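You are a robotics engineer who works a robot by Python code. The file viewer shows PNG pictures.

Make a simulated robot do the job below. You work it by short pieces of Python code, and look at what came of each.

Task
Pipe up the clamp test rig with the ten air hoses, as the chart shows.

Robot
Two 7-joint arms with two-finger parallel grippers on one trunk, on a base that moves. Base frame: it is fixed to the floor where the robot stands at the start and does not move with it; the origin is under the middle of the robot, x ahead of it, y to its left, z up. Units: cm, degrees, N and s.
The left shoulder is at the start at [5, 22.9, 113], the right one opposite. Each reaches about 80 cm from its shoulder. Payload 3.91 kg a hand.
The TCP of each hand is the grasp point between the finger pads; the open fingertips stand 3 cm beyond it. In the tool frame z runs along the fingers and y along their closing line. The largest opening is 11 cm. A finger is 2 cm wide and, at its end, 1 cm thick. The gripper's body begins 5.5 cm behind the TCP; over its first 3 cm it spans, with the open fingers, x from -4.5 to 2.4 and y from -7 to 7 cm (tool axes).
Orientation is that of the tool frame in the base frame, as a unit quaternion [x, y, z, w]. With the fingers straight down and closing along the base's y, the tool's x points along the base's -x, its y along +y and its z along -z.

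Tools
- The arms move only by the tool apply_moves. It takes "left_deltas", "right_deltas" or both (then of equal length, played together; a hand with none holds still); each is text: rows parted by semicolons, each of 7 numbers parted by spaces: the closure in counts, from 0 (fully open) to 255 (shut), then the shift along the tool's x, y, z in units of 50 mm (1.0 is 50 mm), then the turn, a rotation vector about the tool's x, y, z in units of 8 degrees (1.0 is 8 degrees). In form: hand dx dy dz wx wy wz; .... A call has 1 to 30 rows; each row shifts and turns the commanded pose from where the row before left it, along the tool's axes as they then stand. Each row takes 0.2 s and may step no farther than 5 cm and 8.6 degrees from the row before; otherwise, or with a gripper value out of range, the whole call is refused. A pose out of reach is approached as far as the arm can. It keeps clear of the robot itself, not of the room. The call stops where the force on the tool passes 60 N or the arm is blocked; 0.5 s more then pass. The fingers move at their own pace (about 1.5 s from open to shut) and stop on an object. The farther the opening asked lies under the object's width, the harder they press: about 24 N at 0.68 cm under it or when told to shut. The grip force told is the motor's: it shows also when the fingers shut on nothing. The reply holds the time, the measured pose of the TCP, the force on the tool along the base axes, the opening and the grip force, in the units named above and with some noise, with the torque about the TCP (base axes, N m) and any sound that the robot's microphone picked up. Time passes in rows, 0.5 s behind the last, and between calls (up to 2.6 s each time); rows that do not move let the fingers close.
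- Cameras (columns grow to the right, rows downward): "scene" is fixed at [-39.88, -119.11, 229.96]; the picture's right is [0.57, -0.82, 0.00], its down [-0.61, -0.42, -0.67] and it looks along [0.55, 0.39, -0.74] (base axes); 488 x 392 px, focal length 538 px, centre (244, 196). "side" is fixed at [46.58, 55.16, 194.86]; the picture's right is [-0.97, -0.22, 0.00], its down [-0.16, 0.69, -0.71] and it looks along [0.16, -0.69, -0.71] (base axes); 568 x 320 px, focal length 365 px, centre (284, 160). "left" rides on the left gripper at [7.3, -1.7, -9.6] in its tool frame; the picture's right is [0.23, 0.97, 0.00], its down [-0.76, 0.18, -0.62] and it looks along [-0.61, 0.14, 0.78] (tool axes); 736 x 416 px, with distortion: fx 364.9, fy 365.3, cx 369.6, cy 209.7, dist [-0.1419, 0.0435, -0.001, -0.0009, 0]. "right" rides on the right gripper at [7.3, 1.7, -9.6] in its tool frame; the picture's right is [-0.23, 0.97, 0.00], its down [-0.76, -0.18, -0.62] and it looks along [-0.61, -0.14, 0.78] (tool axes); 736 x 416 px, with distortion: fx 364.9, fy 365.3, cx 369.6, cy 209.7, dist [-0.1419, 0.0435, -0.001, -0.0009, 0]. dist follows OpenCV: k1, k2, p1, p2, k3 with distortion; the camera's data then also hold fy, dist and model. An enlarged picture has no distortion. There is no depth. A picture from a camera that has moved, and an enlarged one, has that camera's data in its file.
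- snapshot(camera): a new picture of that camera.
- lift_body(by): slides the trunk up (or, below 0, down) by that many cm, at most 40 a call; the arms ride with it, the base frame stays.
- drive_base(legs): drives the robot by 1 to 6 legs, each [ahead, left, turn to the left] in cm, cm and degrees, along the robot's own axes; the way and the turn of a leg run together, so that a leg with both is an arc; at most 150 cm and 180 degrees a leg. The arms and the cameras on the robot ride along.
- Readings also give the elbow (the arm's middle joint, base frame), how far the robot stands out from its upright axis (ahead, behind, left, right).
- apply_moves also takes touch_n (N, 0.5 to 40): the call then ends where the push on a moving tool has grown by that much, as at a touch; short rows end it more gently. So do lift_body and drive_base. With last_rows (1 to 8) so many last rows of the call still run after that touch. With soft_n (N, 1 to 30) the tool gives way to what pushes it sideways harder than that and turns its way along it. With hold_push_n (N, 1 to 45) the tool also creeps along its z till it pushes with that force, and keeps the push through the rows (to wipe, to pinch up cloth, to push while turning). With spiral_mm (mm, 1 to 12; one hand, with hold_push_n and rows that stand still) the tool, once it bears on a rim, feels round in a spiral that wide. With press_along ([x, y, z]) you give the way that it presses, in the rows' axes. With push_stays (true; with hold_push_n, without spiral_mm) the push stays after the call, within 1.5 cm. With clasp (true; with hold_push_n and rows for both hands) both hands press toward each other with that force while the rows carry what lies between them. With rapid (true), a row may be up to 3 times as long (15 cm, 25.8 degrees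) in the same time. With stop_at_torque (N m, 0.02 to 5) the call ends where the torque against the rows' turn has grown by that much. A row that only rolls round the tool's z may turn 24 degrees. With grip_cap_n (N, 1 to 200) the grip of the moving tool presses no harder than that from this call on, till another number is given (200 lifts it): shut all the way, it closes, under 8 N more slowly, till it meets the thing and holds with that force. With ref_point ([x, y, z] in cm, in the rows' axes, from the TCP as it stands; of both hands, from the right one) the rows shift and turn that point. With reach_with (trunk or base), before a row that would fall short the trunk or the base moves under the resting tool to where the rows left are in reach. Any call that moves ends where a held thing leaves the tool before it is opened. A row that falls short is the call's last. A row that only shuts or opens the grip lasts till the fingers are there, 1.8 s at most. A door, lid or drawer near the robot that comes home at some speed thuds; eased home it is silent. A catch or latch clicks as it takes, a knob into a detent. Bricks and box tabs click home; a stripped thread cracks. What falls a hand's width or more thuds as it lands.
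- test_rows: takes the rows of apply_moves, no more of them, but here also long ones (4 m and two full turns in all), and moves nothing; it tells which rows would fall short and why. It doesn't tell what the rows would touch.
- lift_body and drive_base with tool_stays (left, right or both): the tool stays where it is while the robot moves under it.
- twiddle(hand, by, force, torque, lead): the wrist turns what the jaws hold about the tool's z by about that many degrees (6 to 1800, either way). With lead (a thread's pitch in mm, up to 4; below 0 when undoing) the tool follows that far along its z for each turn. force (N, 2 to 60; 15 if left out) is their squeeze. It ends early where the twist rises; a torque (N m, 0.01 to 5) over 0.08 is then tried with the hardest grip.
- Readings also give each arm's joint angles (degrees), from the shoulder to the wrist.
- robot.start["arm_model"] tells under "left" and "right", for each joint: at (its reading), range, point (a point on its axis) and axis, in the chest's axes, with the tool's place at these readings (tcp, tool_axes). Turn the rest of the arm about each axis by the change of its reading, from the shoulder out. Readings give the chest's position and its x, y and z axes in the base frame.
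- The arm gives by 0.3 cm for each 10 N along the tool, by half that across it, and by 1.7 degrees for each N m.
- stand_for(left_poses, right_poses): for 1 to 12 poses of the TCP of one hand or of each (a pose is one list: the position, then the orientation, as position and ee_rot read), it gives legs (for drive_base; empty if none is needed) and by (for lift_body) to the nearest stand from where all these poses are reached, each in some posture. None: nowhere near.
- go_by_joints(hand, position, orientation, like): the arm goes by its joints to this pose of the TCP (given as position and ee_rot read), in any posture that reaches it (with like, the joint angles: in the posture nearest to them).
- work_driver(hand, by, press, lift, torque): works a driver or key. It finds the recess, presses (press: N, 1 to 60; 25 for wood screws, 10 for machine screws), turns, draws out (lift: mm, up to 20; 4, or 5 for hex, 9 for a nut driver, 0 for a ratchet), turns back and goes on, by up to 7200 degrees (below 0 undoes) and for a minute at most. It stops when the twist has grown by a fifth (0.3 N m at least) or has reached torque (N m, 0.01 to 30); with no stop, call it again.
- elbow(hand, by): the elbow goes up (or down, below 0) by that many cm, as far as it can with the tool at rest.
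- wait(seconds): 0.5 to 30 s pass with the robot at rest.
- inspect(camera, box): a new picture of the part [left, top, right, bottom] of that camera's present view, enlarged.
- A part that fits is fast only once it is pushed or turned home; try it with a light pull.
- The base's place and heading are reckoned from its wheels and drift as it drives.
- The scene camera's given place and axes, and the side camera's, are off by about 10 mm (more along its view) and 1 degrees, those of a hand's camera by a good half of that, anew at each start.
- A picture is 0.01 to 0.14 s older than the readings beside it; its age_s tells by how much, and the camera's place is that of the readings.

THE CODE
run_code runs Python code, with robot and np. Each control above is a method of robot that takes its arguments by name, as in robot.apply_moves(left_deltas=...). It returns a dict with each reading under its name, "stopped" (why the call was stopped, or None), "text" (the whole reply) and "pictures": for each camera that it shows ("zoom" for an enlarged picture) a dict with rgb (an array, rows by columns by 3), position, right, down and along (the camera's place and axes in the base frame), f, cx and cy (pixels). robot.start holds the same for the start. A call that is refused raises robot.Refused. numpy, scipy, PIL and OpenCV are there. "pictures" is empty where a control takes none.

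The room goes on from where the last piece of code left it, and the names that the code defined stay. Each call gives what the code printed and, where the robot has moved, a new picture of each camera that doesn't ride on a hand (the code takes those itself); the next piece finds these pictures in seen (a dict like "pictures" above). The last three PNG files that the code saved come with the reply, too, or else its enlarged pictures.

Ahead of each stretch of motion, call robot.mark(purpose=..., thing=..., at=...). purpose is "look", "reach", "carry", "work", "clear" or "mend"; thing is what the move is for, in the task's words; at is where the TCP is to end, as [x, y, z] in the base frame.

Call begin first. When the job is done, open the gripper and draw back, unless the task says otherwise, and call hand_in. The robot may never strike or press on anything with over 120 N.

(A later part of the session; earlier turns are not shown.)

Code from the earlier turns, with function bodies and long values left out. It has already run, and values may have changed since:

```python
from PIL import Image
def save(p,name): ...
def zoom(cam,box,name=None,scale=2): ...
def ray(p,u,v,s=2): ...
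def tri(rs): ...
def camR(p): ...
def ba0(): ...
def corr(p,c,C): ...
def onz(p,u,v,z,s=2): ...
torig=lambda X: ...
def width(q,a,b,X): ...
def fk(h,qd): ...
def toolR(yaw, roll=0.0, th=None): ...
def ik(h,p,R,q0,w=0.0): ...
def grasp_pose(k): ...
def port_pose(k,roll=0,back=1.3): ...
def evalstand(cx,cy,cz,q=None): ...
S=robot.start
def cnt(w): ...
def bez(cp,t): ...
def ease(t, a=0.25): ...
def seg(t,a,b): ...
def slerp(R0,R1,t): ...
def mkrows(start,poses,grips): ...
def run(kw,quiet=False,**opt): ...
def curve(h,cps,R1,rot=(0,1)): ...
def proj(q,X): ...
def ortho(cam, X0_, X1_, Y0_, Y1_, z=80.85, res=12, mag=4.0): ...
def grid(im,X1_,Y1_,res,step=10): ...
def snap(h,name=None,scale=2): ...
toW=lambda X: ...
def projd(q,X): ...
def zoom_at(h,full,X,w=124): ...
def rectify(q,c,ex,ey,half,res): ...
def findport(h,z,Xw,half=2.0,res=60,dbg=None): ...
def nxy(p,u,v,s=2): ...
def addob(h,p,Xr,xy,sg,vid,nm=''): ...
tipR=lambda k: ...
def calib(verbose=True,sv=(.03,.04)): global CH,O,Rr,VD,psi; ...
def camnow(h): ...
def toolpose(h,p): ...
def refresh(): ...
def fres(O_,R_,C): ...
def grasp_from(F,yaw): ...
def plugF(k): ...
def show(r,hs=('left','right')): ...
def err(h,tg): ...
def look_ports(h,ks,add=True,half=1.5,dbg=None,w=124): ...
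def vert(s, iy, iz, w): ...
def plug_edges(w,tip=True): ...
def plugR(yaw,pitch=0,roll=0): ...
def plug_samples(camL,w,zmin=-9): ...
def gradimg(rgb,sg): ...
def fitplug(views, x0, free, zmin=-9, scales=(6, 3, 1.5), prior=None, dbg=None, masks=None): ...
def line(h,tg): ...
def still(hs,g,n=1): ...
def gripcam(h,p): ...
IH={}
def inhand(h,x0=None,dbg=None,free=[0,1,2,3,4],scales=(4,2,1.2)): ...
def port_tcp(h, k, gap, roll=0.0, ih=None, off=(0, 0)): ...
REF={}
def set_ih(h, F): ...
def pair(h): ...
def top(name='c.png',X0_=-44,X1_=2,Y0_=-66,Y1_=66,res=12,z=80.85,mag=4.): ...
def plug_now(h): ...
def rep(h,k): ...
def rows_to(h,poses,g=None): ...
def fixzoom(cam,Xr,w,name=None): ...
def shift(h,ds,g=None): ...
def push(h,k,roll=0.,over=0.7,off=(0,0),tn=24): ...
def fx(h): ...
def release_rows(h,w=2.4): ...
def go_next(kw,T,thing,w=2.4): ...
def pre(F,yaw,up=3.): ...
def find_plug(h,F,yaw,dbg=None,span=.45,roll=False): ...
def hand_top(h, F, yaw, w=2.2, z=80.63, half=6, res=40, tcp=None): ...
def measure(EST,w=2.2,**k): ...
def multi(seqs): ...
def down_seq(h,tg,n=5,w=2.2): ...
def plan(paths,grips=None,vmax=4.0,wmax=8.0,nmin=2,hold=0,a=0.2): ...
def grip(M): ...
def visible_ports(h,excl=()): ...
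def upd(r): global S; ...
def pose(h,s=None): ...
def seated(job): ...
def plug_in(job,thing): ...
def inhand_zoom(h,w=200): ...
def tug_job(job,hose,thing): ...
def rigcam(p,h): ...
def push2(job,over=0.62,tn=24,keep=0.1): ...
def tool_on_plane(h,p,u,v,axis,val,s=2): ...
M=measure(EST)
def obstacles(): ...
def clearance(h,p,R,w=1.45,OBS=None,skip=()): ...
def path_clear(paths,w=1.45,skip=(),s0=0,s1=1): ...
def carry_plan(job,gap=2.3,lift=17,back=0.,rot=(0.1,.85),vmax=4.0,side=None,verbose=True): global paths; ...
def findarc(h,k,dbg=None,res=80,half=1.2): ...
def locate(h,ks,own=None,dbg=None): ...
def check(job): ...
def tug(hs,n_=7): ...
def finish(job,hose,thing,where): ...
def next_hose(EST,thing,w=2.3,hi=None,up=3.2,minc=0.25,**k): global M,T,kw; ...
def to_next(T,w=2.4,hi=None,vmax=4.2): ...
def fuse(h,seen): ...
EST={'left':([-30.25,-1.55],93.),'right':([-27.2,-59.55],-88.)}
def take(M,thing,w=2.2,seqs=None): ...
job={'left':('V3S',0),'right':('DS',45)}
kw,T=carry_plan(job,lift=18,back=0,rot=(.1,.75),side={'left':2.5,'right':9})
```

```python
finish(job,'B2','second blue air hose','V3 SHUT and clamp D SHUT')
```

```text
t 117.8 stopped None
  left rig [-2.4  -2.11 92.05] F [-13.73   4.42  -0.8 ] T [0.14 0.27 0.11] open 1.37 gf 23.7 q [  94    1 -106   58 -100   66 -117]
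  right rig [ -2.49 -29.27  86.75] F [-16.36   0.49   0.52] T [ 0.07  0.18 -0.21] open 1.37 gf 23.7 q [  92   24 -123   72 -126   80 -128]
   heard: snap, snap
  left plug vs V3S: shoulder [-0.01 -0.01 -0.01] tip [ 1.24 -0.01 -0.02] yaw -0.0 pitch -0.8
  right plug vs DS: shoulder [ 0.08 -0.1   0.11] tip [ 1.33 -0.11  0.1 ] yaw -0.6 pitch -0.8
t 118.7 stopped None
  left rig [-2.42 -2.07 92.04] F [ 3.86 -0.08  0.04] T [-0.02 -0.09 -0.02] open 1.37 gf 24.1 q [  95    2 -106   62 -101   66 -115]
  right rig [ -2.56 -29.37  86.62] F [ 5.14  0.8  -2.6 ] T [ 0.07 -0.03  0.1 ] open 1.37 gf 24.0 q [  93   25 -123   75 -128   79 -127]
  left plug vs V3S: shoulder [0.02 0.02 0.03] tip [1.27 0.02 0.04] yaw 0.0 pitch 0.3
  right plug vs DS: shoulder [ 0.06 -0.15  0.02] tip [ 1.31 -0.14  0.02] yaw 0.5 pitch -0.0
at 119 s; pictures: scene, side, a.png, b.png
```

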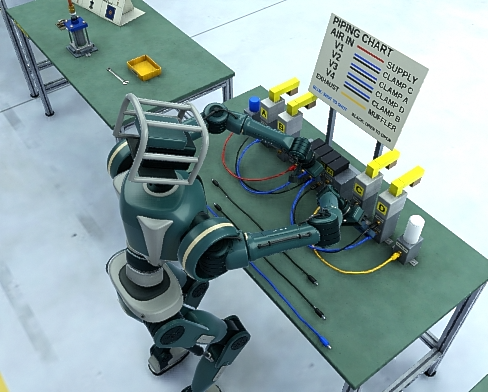

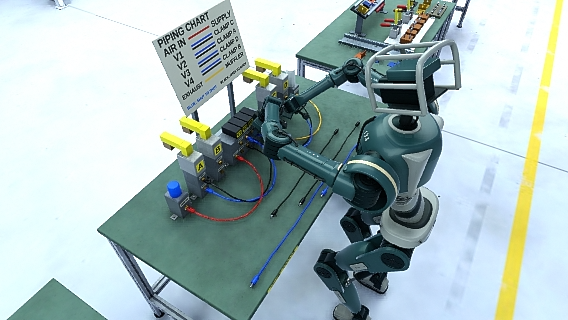

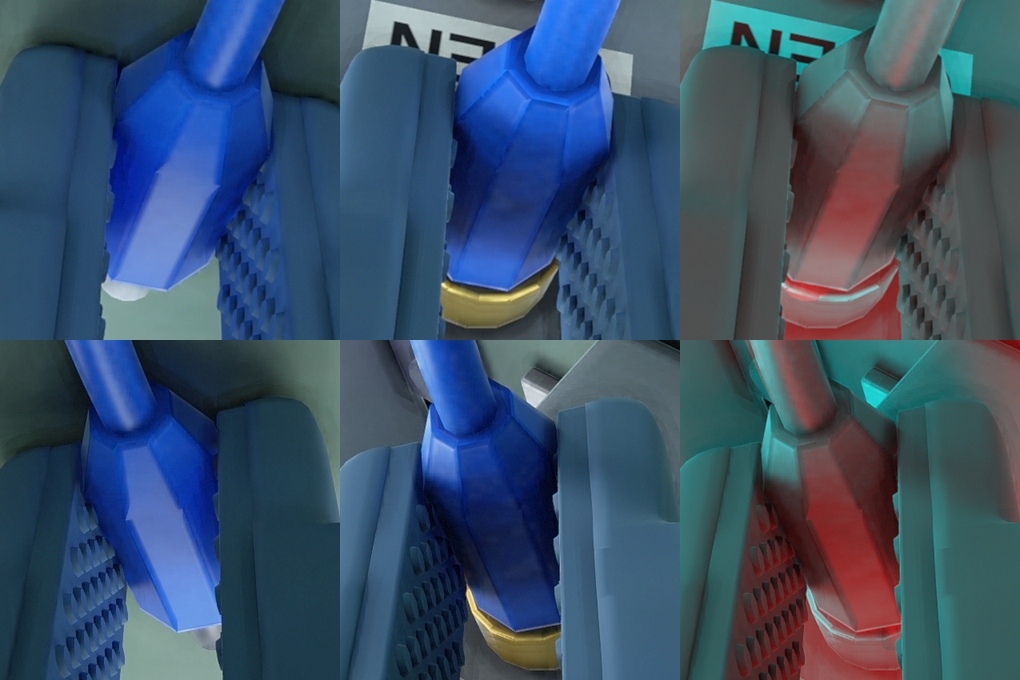

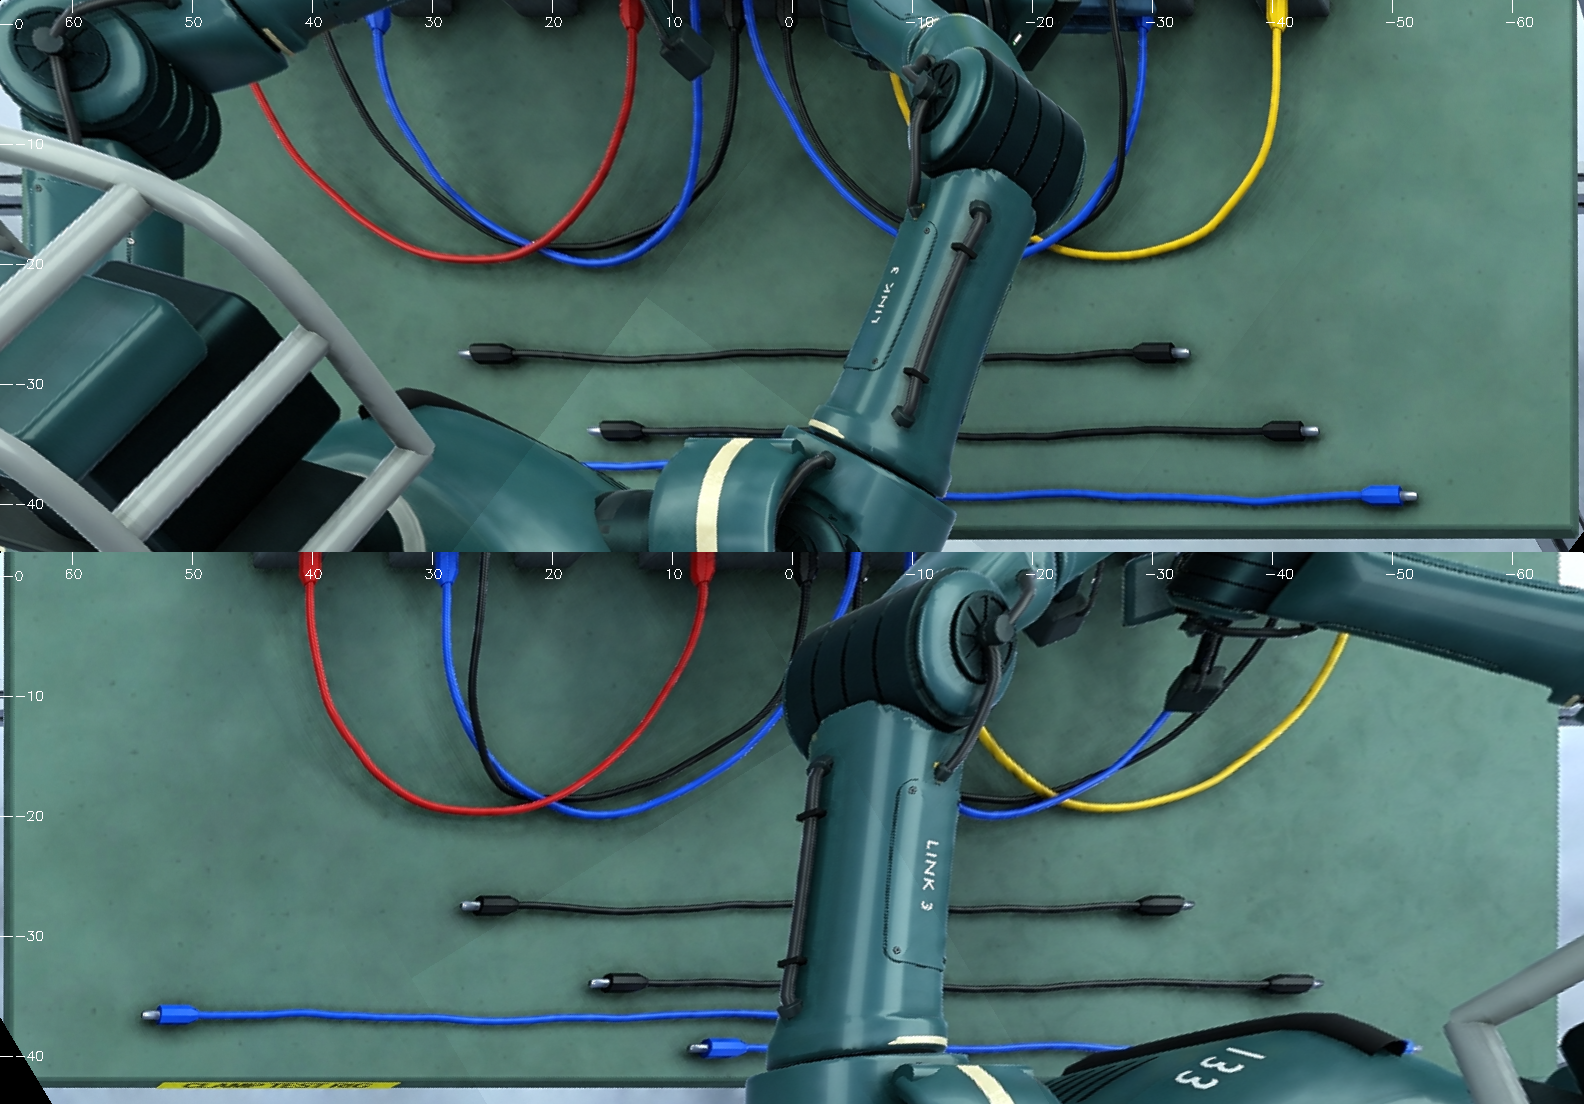

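```python
EST={'left':([-27.6,26.3],90.),'right':([-27.5,-31.8],-90.)}
next_hose(EST,'third black air hose',hi={'left':98,'right':99},minc=.15)
```

```text
18 every row is in reach
  clearance left ((1.28, 'tip', 'rig'), np.float64(0.02))
  clearance right ((0.12, 'finger', 'plug DO'), np.float64(0.02))
0.0 [-2.49 -2.24 92.14] [ -2.69 -29.39  86.78]
0.1 [-3.14 -2.2  95.06] [ -3.34 -27.34  88.95]
0.2 [-4.48 -1.79 97.56] [ -4.67 -25.64  91.22]
0.3 [-6.78 -0.4  99.33] [ -6.96 -24.61  93.45]
0.4 [-10.13   2.43 100.16] [-10.28 -24.4   95.35]
0.5 [-14.29   6.72  99.96] [-14.39 -24.97  96.57]
0.6 [-18.76  11.94  98.74] [-18.79 -26.11  96.78]
0.7 [-22.83  17.14  96.61] [-22.8  -27.44  95.79]
0.8 [-25.82  21.23  93.74] [-25.74 -28.56  93.59]
0.9 [-27.32  23.39  90.37] [-27.23 -29.18  90.42]
1.0 [-27.6   23.8   86.79] [-27.5  -29.3   86.79]
at 120 s; pictures: scene, side
```

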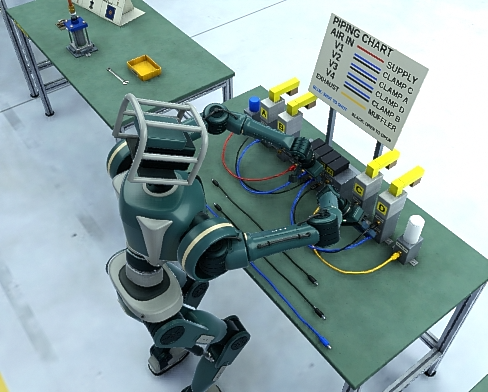

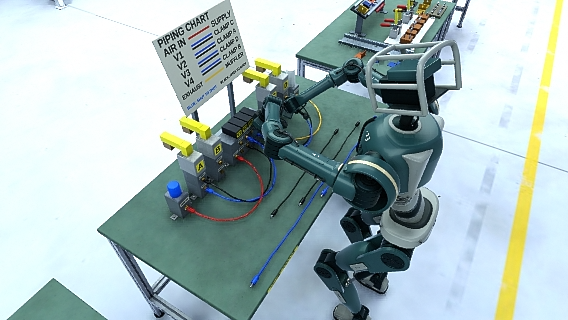

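```python
next_hose(EST,'third black air hose',hi={'left':98,'right':99},minc=.05)
```

```text
18 every row is in reach
  clearance left ((1.28, 'tip', 'rig'), np.float64(0.02))
  clearance right ((0.12, 'finger', 'plug DO'), np.float64(0.02))
t 123.7 stopped None
  left rig [-27.57  23.93  86.67] F [ 0.81 -0.59 -0.5 ] T [-0.01 -0.04  0.01] open 2.26 gf 0.0 q [ 100   43 -120  121 -100   91  -11]
  right rig [-27.5  -29.13  86.58] F [-0.64 -0.3  -0.1 ] T [-0.01  0.02  0.03] open 2.27 gf 0.0 q [ 100   51 -120  121 -105   91  -19]
plug left [-27.59, 26.04, 90.57, 0.0] s 0.58 | free z 80.90 pitch -1.0 roll 4.5 s 0.63
plug right [-27.67, -31.8, -91.02, 0.0] s 0.59 | free z 81.03 pitch -2.3 roll 2.0 s 0.63
at 124 s; pictures: scene, side, a.png
```

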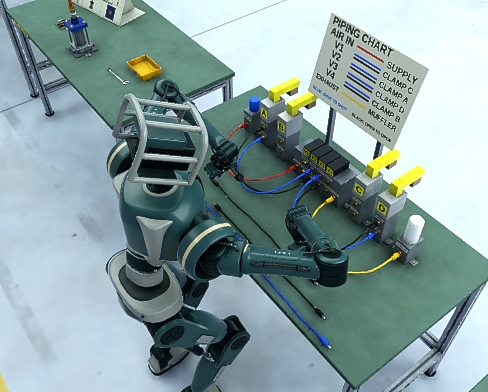

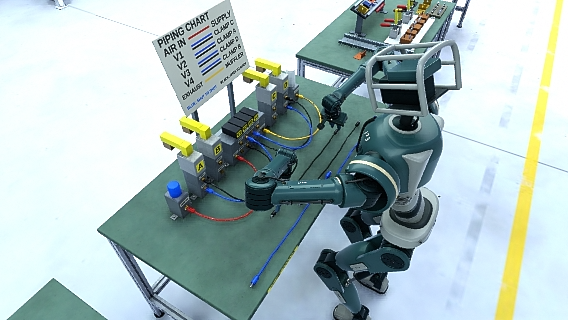

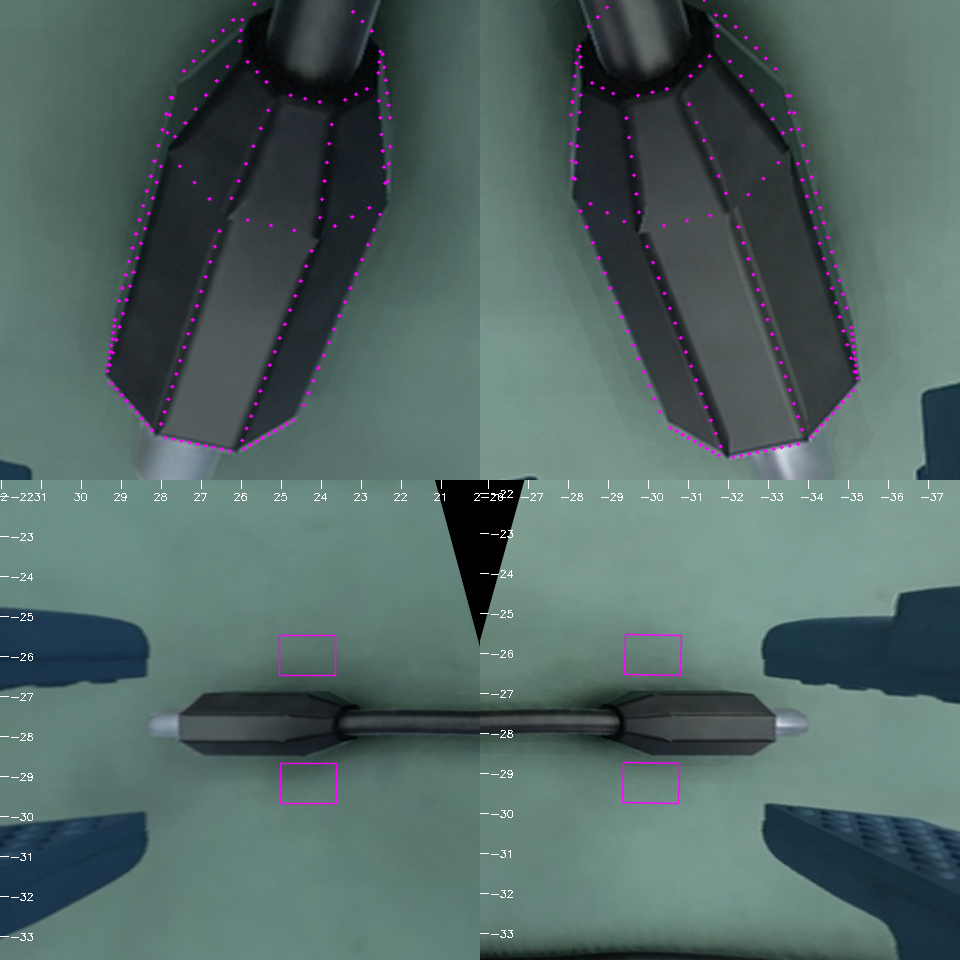

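```python
r=take(M,'third black air hose',w=2.2)
job={'left':('BO',0),'right':('V4O',0)}
kw,T=carry_plan(job,lift=19,back=0,rot=(.1,.72),side={'left':0,'right':0})
```

```text
t 126.1 stopped None
  left rig [-27.6   23.6   83.53] F [-0.06  0.02  0.05] T [0.   0.03 0.03] open 1.37 gf 24.6 q [  96   41 -121  119 -104   88   -9]
  right rig [-27.61 -29.25  83.78] F [-0.09  0.12 -0.13] T [ 0.   -0.01 -0.03] open 1.38 gf 24.3 q [  96   50 -122  120 -108   88  -18]
IH left [2.444, 0.0, -2.472, 0.0, 0.133, 0.0, 1.47]
   seen [2.55, -0.01, -0.36] s 0.49
IH right [2.544, 0.0, -2.732, 0.0, 0.056, 0.0, 1.47]
   seen [2.62, -0.02, 0.41] s 0.51
20 every row is in reach
0.0 [-27.6   23.6   83.53] [-27.61 -29.25  83.78] 52.9
0.1 [-26.91  23.49  91.63] [-26.92 -28.44  91.88] 51.9
0.2 [-24.92  23.14  97.62] [-24.94 -25.86  97.76] 49.0
0.3 [-21.94  22.61 101.41] [-21.97 -21.9  101.24] 44.5
0.4 [-18.4   21.99 103.05] [-18.45 -17.37 102.28] 39.4
0.5 [-14.79  21.41 102.77] [-14.85 -13.11 101.13] 34.6
0.6 [-11.52  20.96 101.  ] [-11.59  -9.78  98.3 ] 30.9
0.7 [-8.87 20.67 98.34] [-8.95 -7.64 94.62] 28.6
0.8 [-6.97 20.53 95.55] [-7.05 -6.62 91.02] 27.5
0.9 [-5.71 20.49 93.39] [-5.8  -6.32 88.43] 27.3
1.0 [-4.79 20.49 92.55] [-4.88 -6.3  87.51] 27.3
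  clearance left ((1.83, 'tip', 'port BO'), np.float64(1.0))
  clearance right ((1.35, 'finger', 'hose V3S'), np.float64(0.91))
  seated left [(1.15, 'tip', 'rig'), (1.15, 'tip', 'rig')]
  seated right [(1.22, 'finger', 'plug V3S'), (0.9, 'finger', 'plug V3S')]
at 126 s; pictures: scene, side, a.png
```

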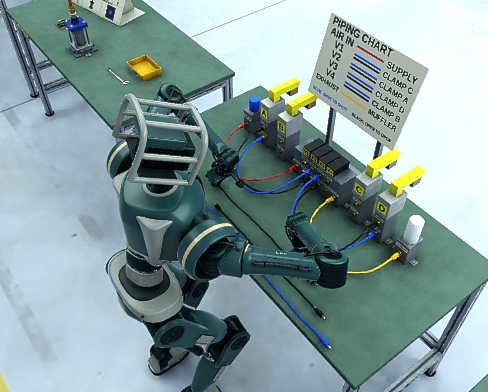

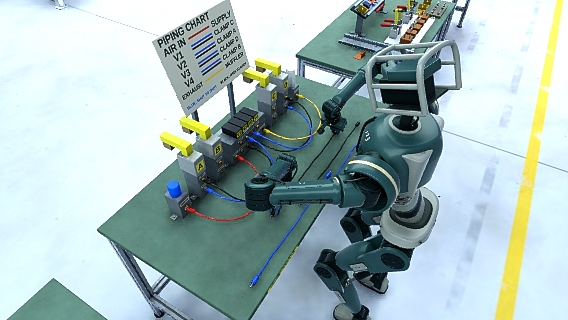

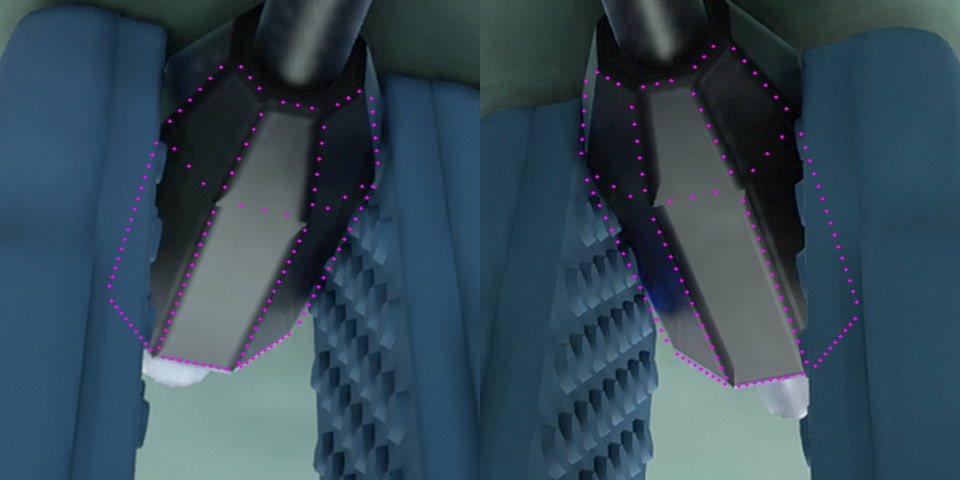

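```python
robot.mark(purpose='carry',thing='third black air hose',at=list(T['right'][0]))
r=run(kw); check(job)
```

```text
t 130.6 stopped None
  left rig [-4.55 20.44 92.54] F [-0.03 -0.95 -0.2 ] T [-0.02 -0.01 -0.03] open 1.37 gf 23.7 q [  98   39 -109   88 -103   61 -125]
  right rig [-5.03 -6.4  87.64] F [ 0.59 -0.55 -0.5 ] T [-0.01  0.03  0.01] open 1.38 gf 24.1 q [  92   16 -108   78 -109   62 -110]
left BS off [-0.    0.    0.18] r 0.430 rms 0.005 sc 0.44 fr 1.00 
left V1S off [0.   0.07 0.14] r 0.431 rms 0.005 sc 0.49 fr 1.00 
left V1O off [0.   0.07 0.17] r 0.431 rms 0.005 sc 0.48 fr 1.00 
  arc left BO off 0.01 0.13 frac 0.43
   left pose fix [-0.07 -0.02 -0.12] (readings say [-0.07 -0.01 -0.01] ) cost 2.8
right V1O off [-0.    0.   -0.05] r 0.436 rms 0.006 sc 0.38 fr 1.00 
right CS off [-0.   -0.1  -0.04] r 0.434 rms 0.005 sc 0.48 fr 1.00 
  arc right V4O off -0.10 -0.03 frac 0.29
   right pose fix [0.06 0.05 0.01] (readings say [ 0.02 -0.03  0.01] ) cost 1.7
  left plug vs BO: shoulder [-2.07 -0.04 -0.13] tip [-0.82 -0.03 -0.14] yaw 0.3 pitch -0.2
  right plug vs V4O: shoulder [-2.39 -0.01  0.14] tip [-1.14 -0.02  0.15] yaw -0.3 pitch 0.3
at 131 s; pictures: scene, side, a.png, b.png
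```

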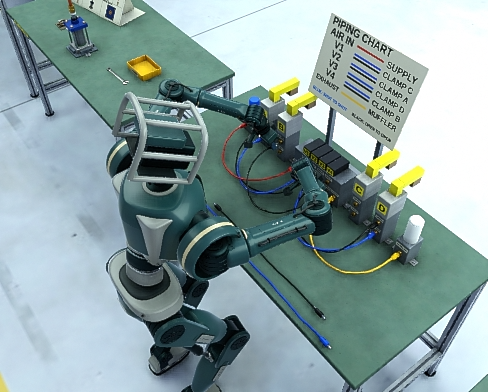

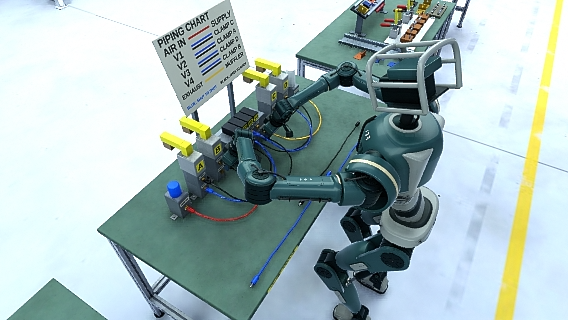

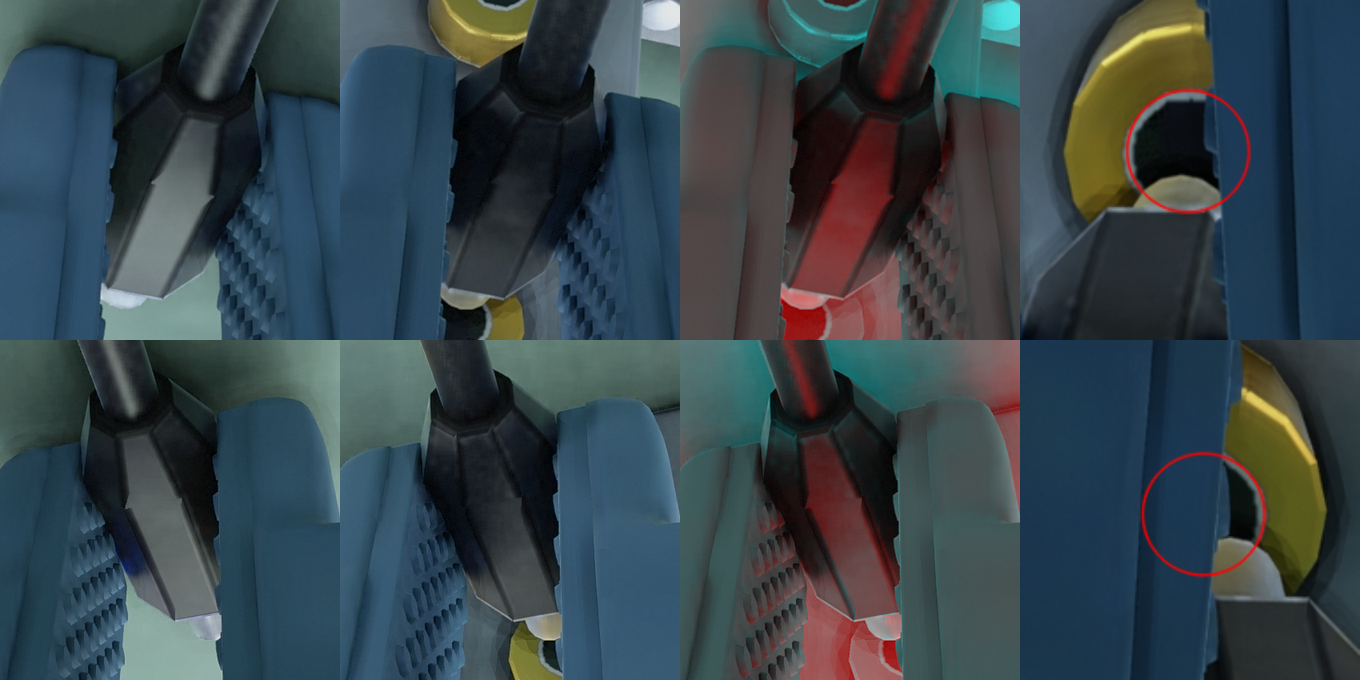

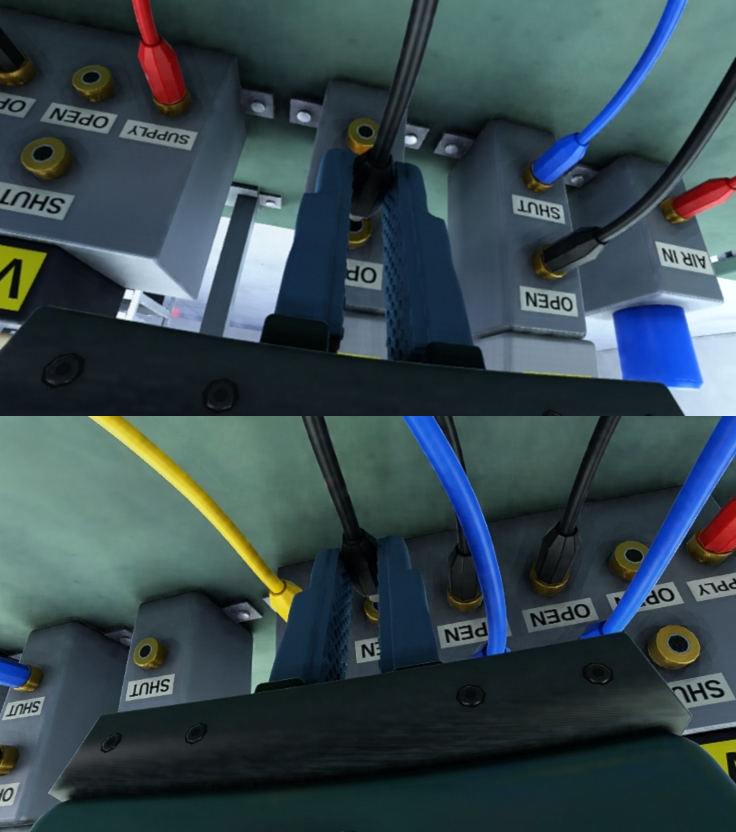

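```python
finish(job,'K3','third black air hose','clamp B OPEN and V4 OPEN')
```

```text
t 133.2 stopped None
  left rig [-2.54 20.55 92.67] F [-14.79   1.76  -0.43] T [0.   0.29 0.06] open 1.37 gf 24.3 q [  97   36 -108   81 -101   61 -130]
  right rig [-2.63 -6.29 87.53] F [-17.36  -5.14   2.63] T [-0.11  0.25 -0.09] open 1.38 gf 24.1 q [  90   13 -107   68 -105   62 -118]
   heard: snap, snap
  left plug vs BO: shoulder [-0.08  0.07  0.09] tip [1.17 0.06 0.07] yaw -0.1 pitch -0.8
  right plug vs V4O: shoulder [-0.09 -0.01 -0.03] tip [ 1.16 -0.01 -0.04] yaw 0.0 pitch -0.8
t 134.0 stopped None
  left rig [-2.58 20.47 92.66] F [ 3.36 -0.44 -0.2 ] T [-0.05 -0.07  0.  ] open 1.37 gf 23.8 q [  98   37 -108   83 -102   60 -128]
  right rig [-2.64 -6.36 87.5 ] F [2.61 0.08 0.98] T [-0.03 -0.1   0.02] open 1.38 gf 24.1 q [  90   14 -108   71 -107   61 -116]
  left plug vs BO: shoulder [-0.07 -0.02  0.12] tip [ 1.18 -0.02  0.13] yaw -0.1 pitch 0.4
  right plug vs V4O: shoulder [-0.05 -0.05 -0.01] tip [ 1.2  -0.04 -0.  ] yaw 0.3 pitch 0.2
at 134 s; pictures: scene, side, a.png, b.png
```

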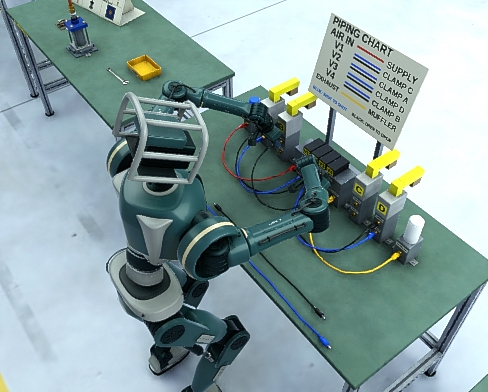

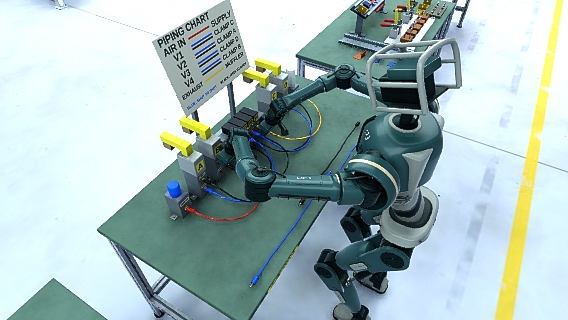

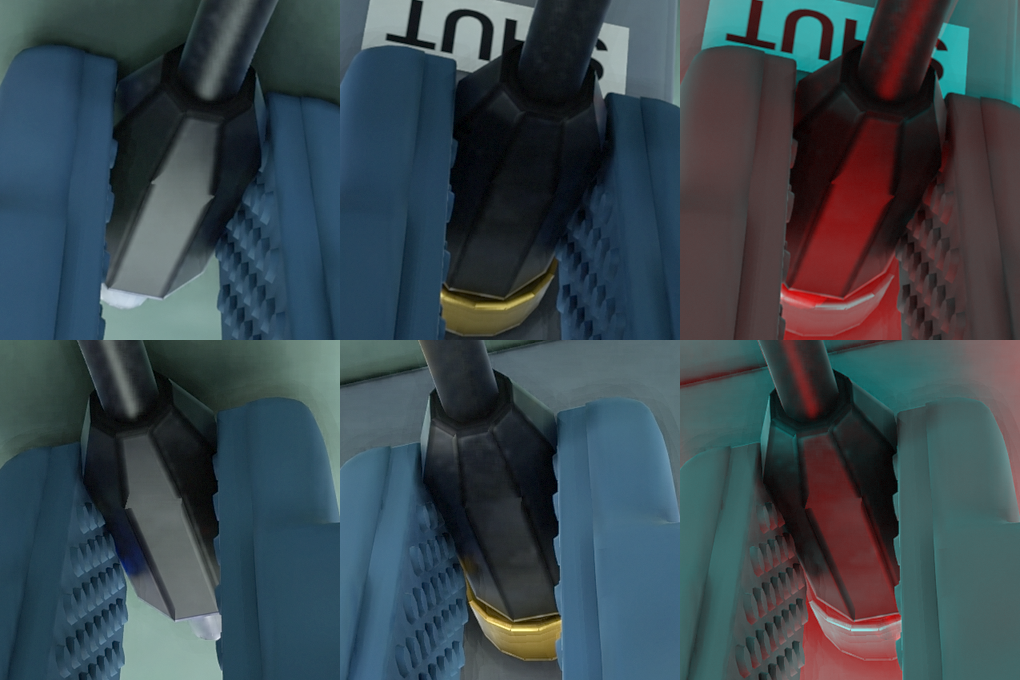

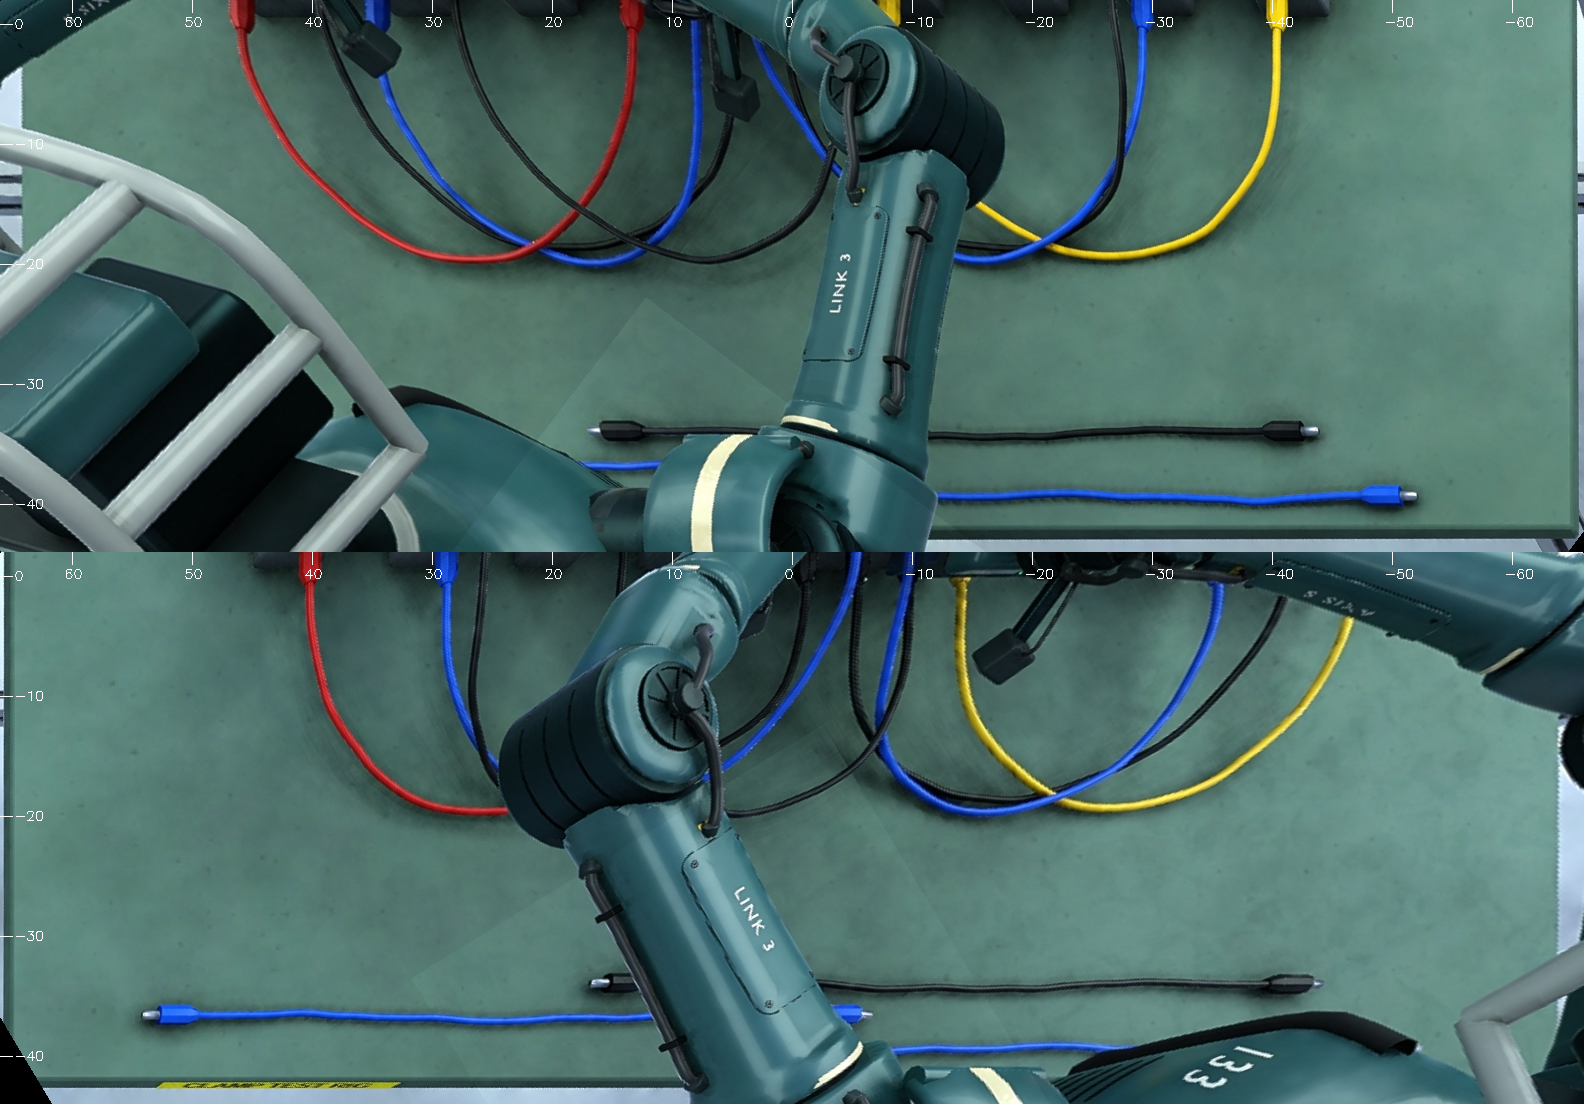

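```python
def tug(hs,n_=7):
    kw={}
    for h in hs:
        Ty=pose(h)[1][:,1]@np.array(S[h+'_wrist_torque']); f=0.5*(-fx(h)+Ty/0.0175)
        d=(max(f,0)+n_)*0.05; kw.update(shift(h,[[-d*f_,0,0] for f_ in(.5,1,1,1)]))
    return run(kw)
EST={'left':([-34.05,15.45],90.),'right':([-33.95,-42.5],-91.)}
next_hose(EST,'fourth black air hose',hi={'left':97,'right':100})
```

```text
19 every row is in reach
  clearance left ((1.48, 'tip', 'rig'), np.float64(0.02))
  clearance right ((0.75, 'finger', 'plug V3S'), np.float64(0.02))
t 139.1 stopped None
  left rig [-34.24  12.99  86.92] F [ 0.59 -0.24  0.6 ] T [-0.   -0.02  0.  ] open 2.26 gf 0.0 q [  96   21 -116  124  -92   92   13]
  right rig [-33.77 -40.24  86.59] F [ 0.1  -1.01 -0.2 ] T [ 0.01 -0.02  0.02] open 2.22 gf 0.1 q [  99   80 -121  131 -119   92  -35]
plug left [-34.17, 15.48, 90.27, 0.0] s 0.60 | free z 80.94 pitch -0.3 roll 2.8 s 0.63
plug right [-34.18, -42.76, -90.92, 0.0] s 0.60 | free z 81.04 pitch -1.1 roll 1.4 s 0.62
at 139 s; pictures: scene, side, a.png
```

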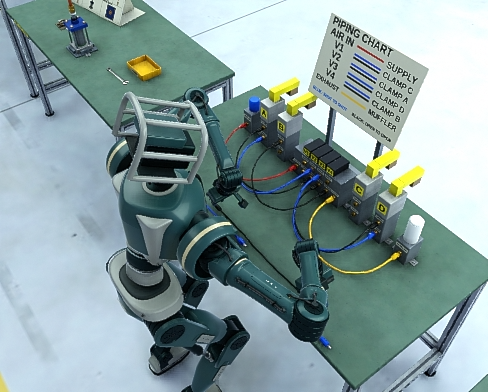

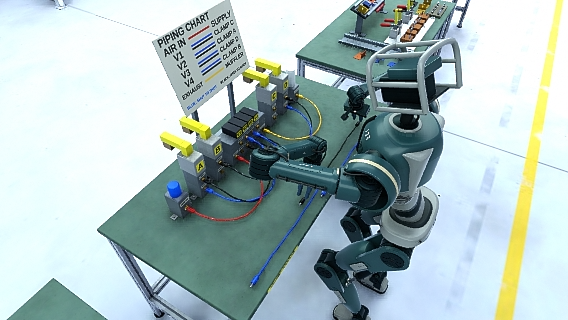

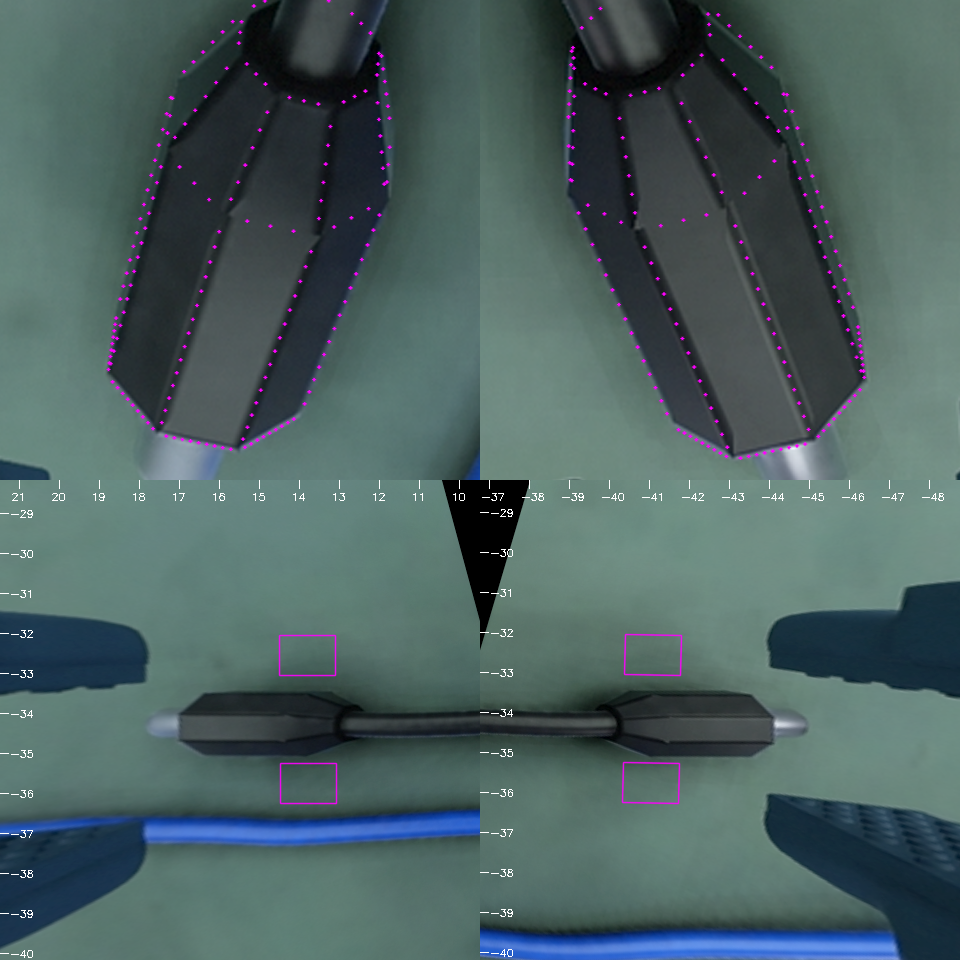

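```python
r=take(M,'fourth black air hose',w=2.15)
job={'left':('V1O',0),'right':('CO',0)}
kw,T=carry_plan(job,lift=19,back=0,rot=(.1,.72),side={'left':0,'right':0})
```

```text
t 141.7 stopped None
  left rig [-34.11  12.95  83.6 ] F [-0.32  0.15 -0.27] T [ 0.02 -0.03 -0.01] open 1.38 gf 24.0 q [  92   20 -118  122  -98   90   13]
  right rig [-34.08 -40.18  83.59] F [ 0.18 -0.02  0.25] T [-0.01  0.03  0.01] open 1.38 gf 24.0 q [  94   79 -123  129 -123   88  -33]
IH left [2.524, 0.0, -2.551, 0.0, -0.029, 0.0, 1.47]
   seen [2.5, 0.03, 1.03] s 0.51
IH right [2.586, 0.0, -2.541, 0.0, 0.013, 0.0, 1.47]
   seen [2.42, -0.01, 0.44] s 0.50
20 every row is in reach
0.0 [-34.11  12.95  83.6 ] [-34.08 -40.18  83.59] 53.1
0.1 [-33.19  12.71  91.69] [-33.16 -39.48  91.69] 52.2
0.2 [-30.47  11.97  97.59] [-30.44 -37.26  97.68] 49.2
0.3 [-26.37  10.82 101.09] [-26.34 -33.87 101.46] 44.7
0.4 [-21.55   9.51 102.16] [-21.53 -29.98 103.11] 39.5
0.5 [-16.74   8.27 101.01] [-16.72 -26.33 102.84] 34.7
0.6 [-12.52   7.31  98.18] [-12.51 -23.47 101.08] 30.9
0.7 [-9.27  6.69 94.49] [ -9.26 -21.64  98.45] 28.6
0.8 [-7.08  6.39 90.87] [ -7.07 -20.76  95.68] 27.6
0.9 [-5.74  6.31 88.28] [ -5.72 -20.51  93.52] 27.3
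1.0 [-4.81  6.3  87.36] [ -4.8  -20.49  92.69] 27.3
  clearance left ((1.33, 'finger', 'hose V2S'), np.float64(0.86))
  clearance right ((1.84, 'tip', 'port CO'), np.float64(1.0))
  seated left [(1.14, 'tip', 'rig'), (0.9, 'finger', 'plug V2S')]
  seated right [(1.19, 'tip', 'rig'), (1.19, 'tip', 'rig')]
at 142 s; pictures: scene, side, a.png
```

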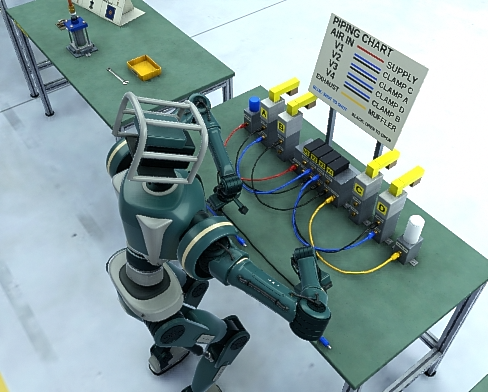

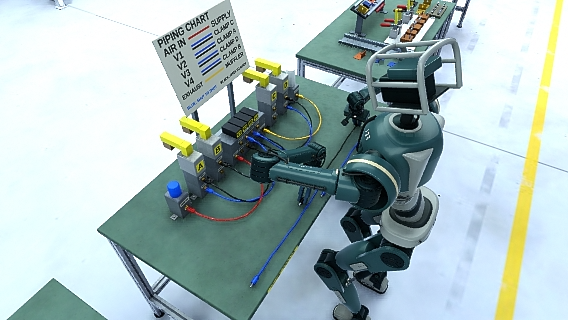

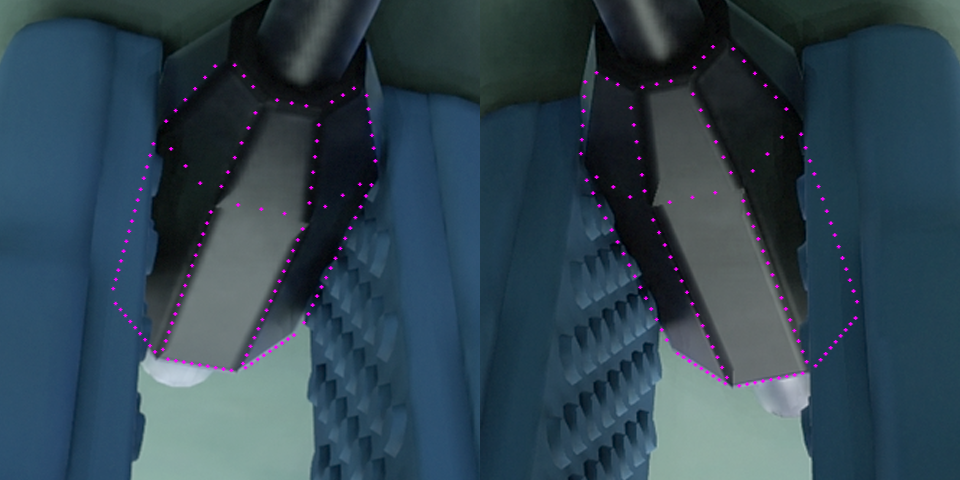

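```python
robot.mark(purpose='carry',thing='fourth black air hose',at=list(T['left'][0]))
r=run(kw); check(job)
```

```text
t 146.1 stopped None
  left rig [-4.68  6.19 87.38] F [-0.26  0.86  0.4 ] T [-0.    0.01  0.03] open 1.38 gf 23.9 q [  92   17 -109   78 -109   62 -110]
  right rig [ -4.83 -20.44  92.79] F [-0.07 -0.12  0.2 ] T [0.   0.   0.01] open 1.38 gf 24.3 q [  96   38 -105   88 -105   63 -126]
left BS off [ 0.   -0.08  0.11] r 0.430 rms 0.005 sc 0.48 fr 1.00 
  arc left V1O off -0.05 0.08 frac 0.41
   left pose fix [-0.1  -0.04 -0.07] (readings say [-0.02 -0.08 -0.04] ) cost 1.6
right V4S off [ 0.   -0.11 -0.02] r 0.432 rms 0.005 sc 0.34 fr 1.00 
  arc right CO off -0.11 0.07 frac 0.39
   right pose fix [0.02 0.13 0.02] (readings say [-0.02  0.04  0.11] ) cost 3.0
  left plug vs V1O: shoulder [-2.25 -0.07 -0.01] tip [-1.   -0.07 -0.01] yaw 0.2 pitch -0.1
  right plug vs CO: shoulder [-2.29  0.14  0.01] tip [-1.04  0.14  0.01] yaw -0.2 pitch 0.1
at 146 s; pictures: scene, side, a.png, b.png
```

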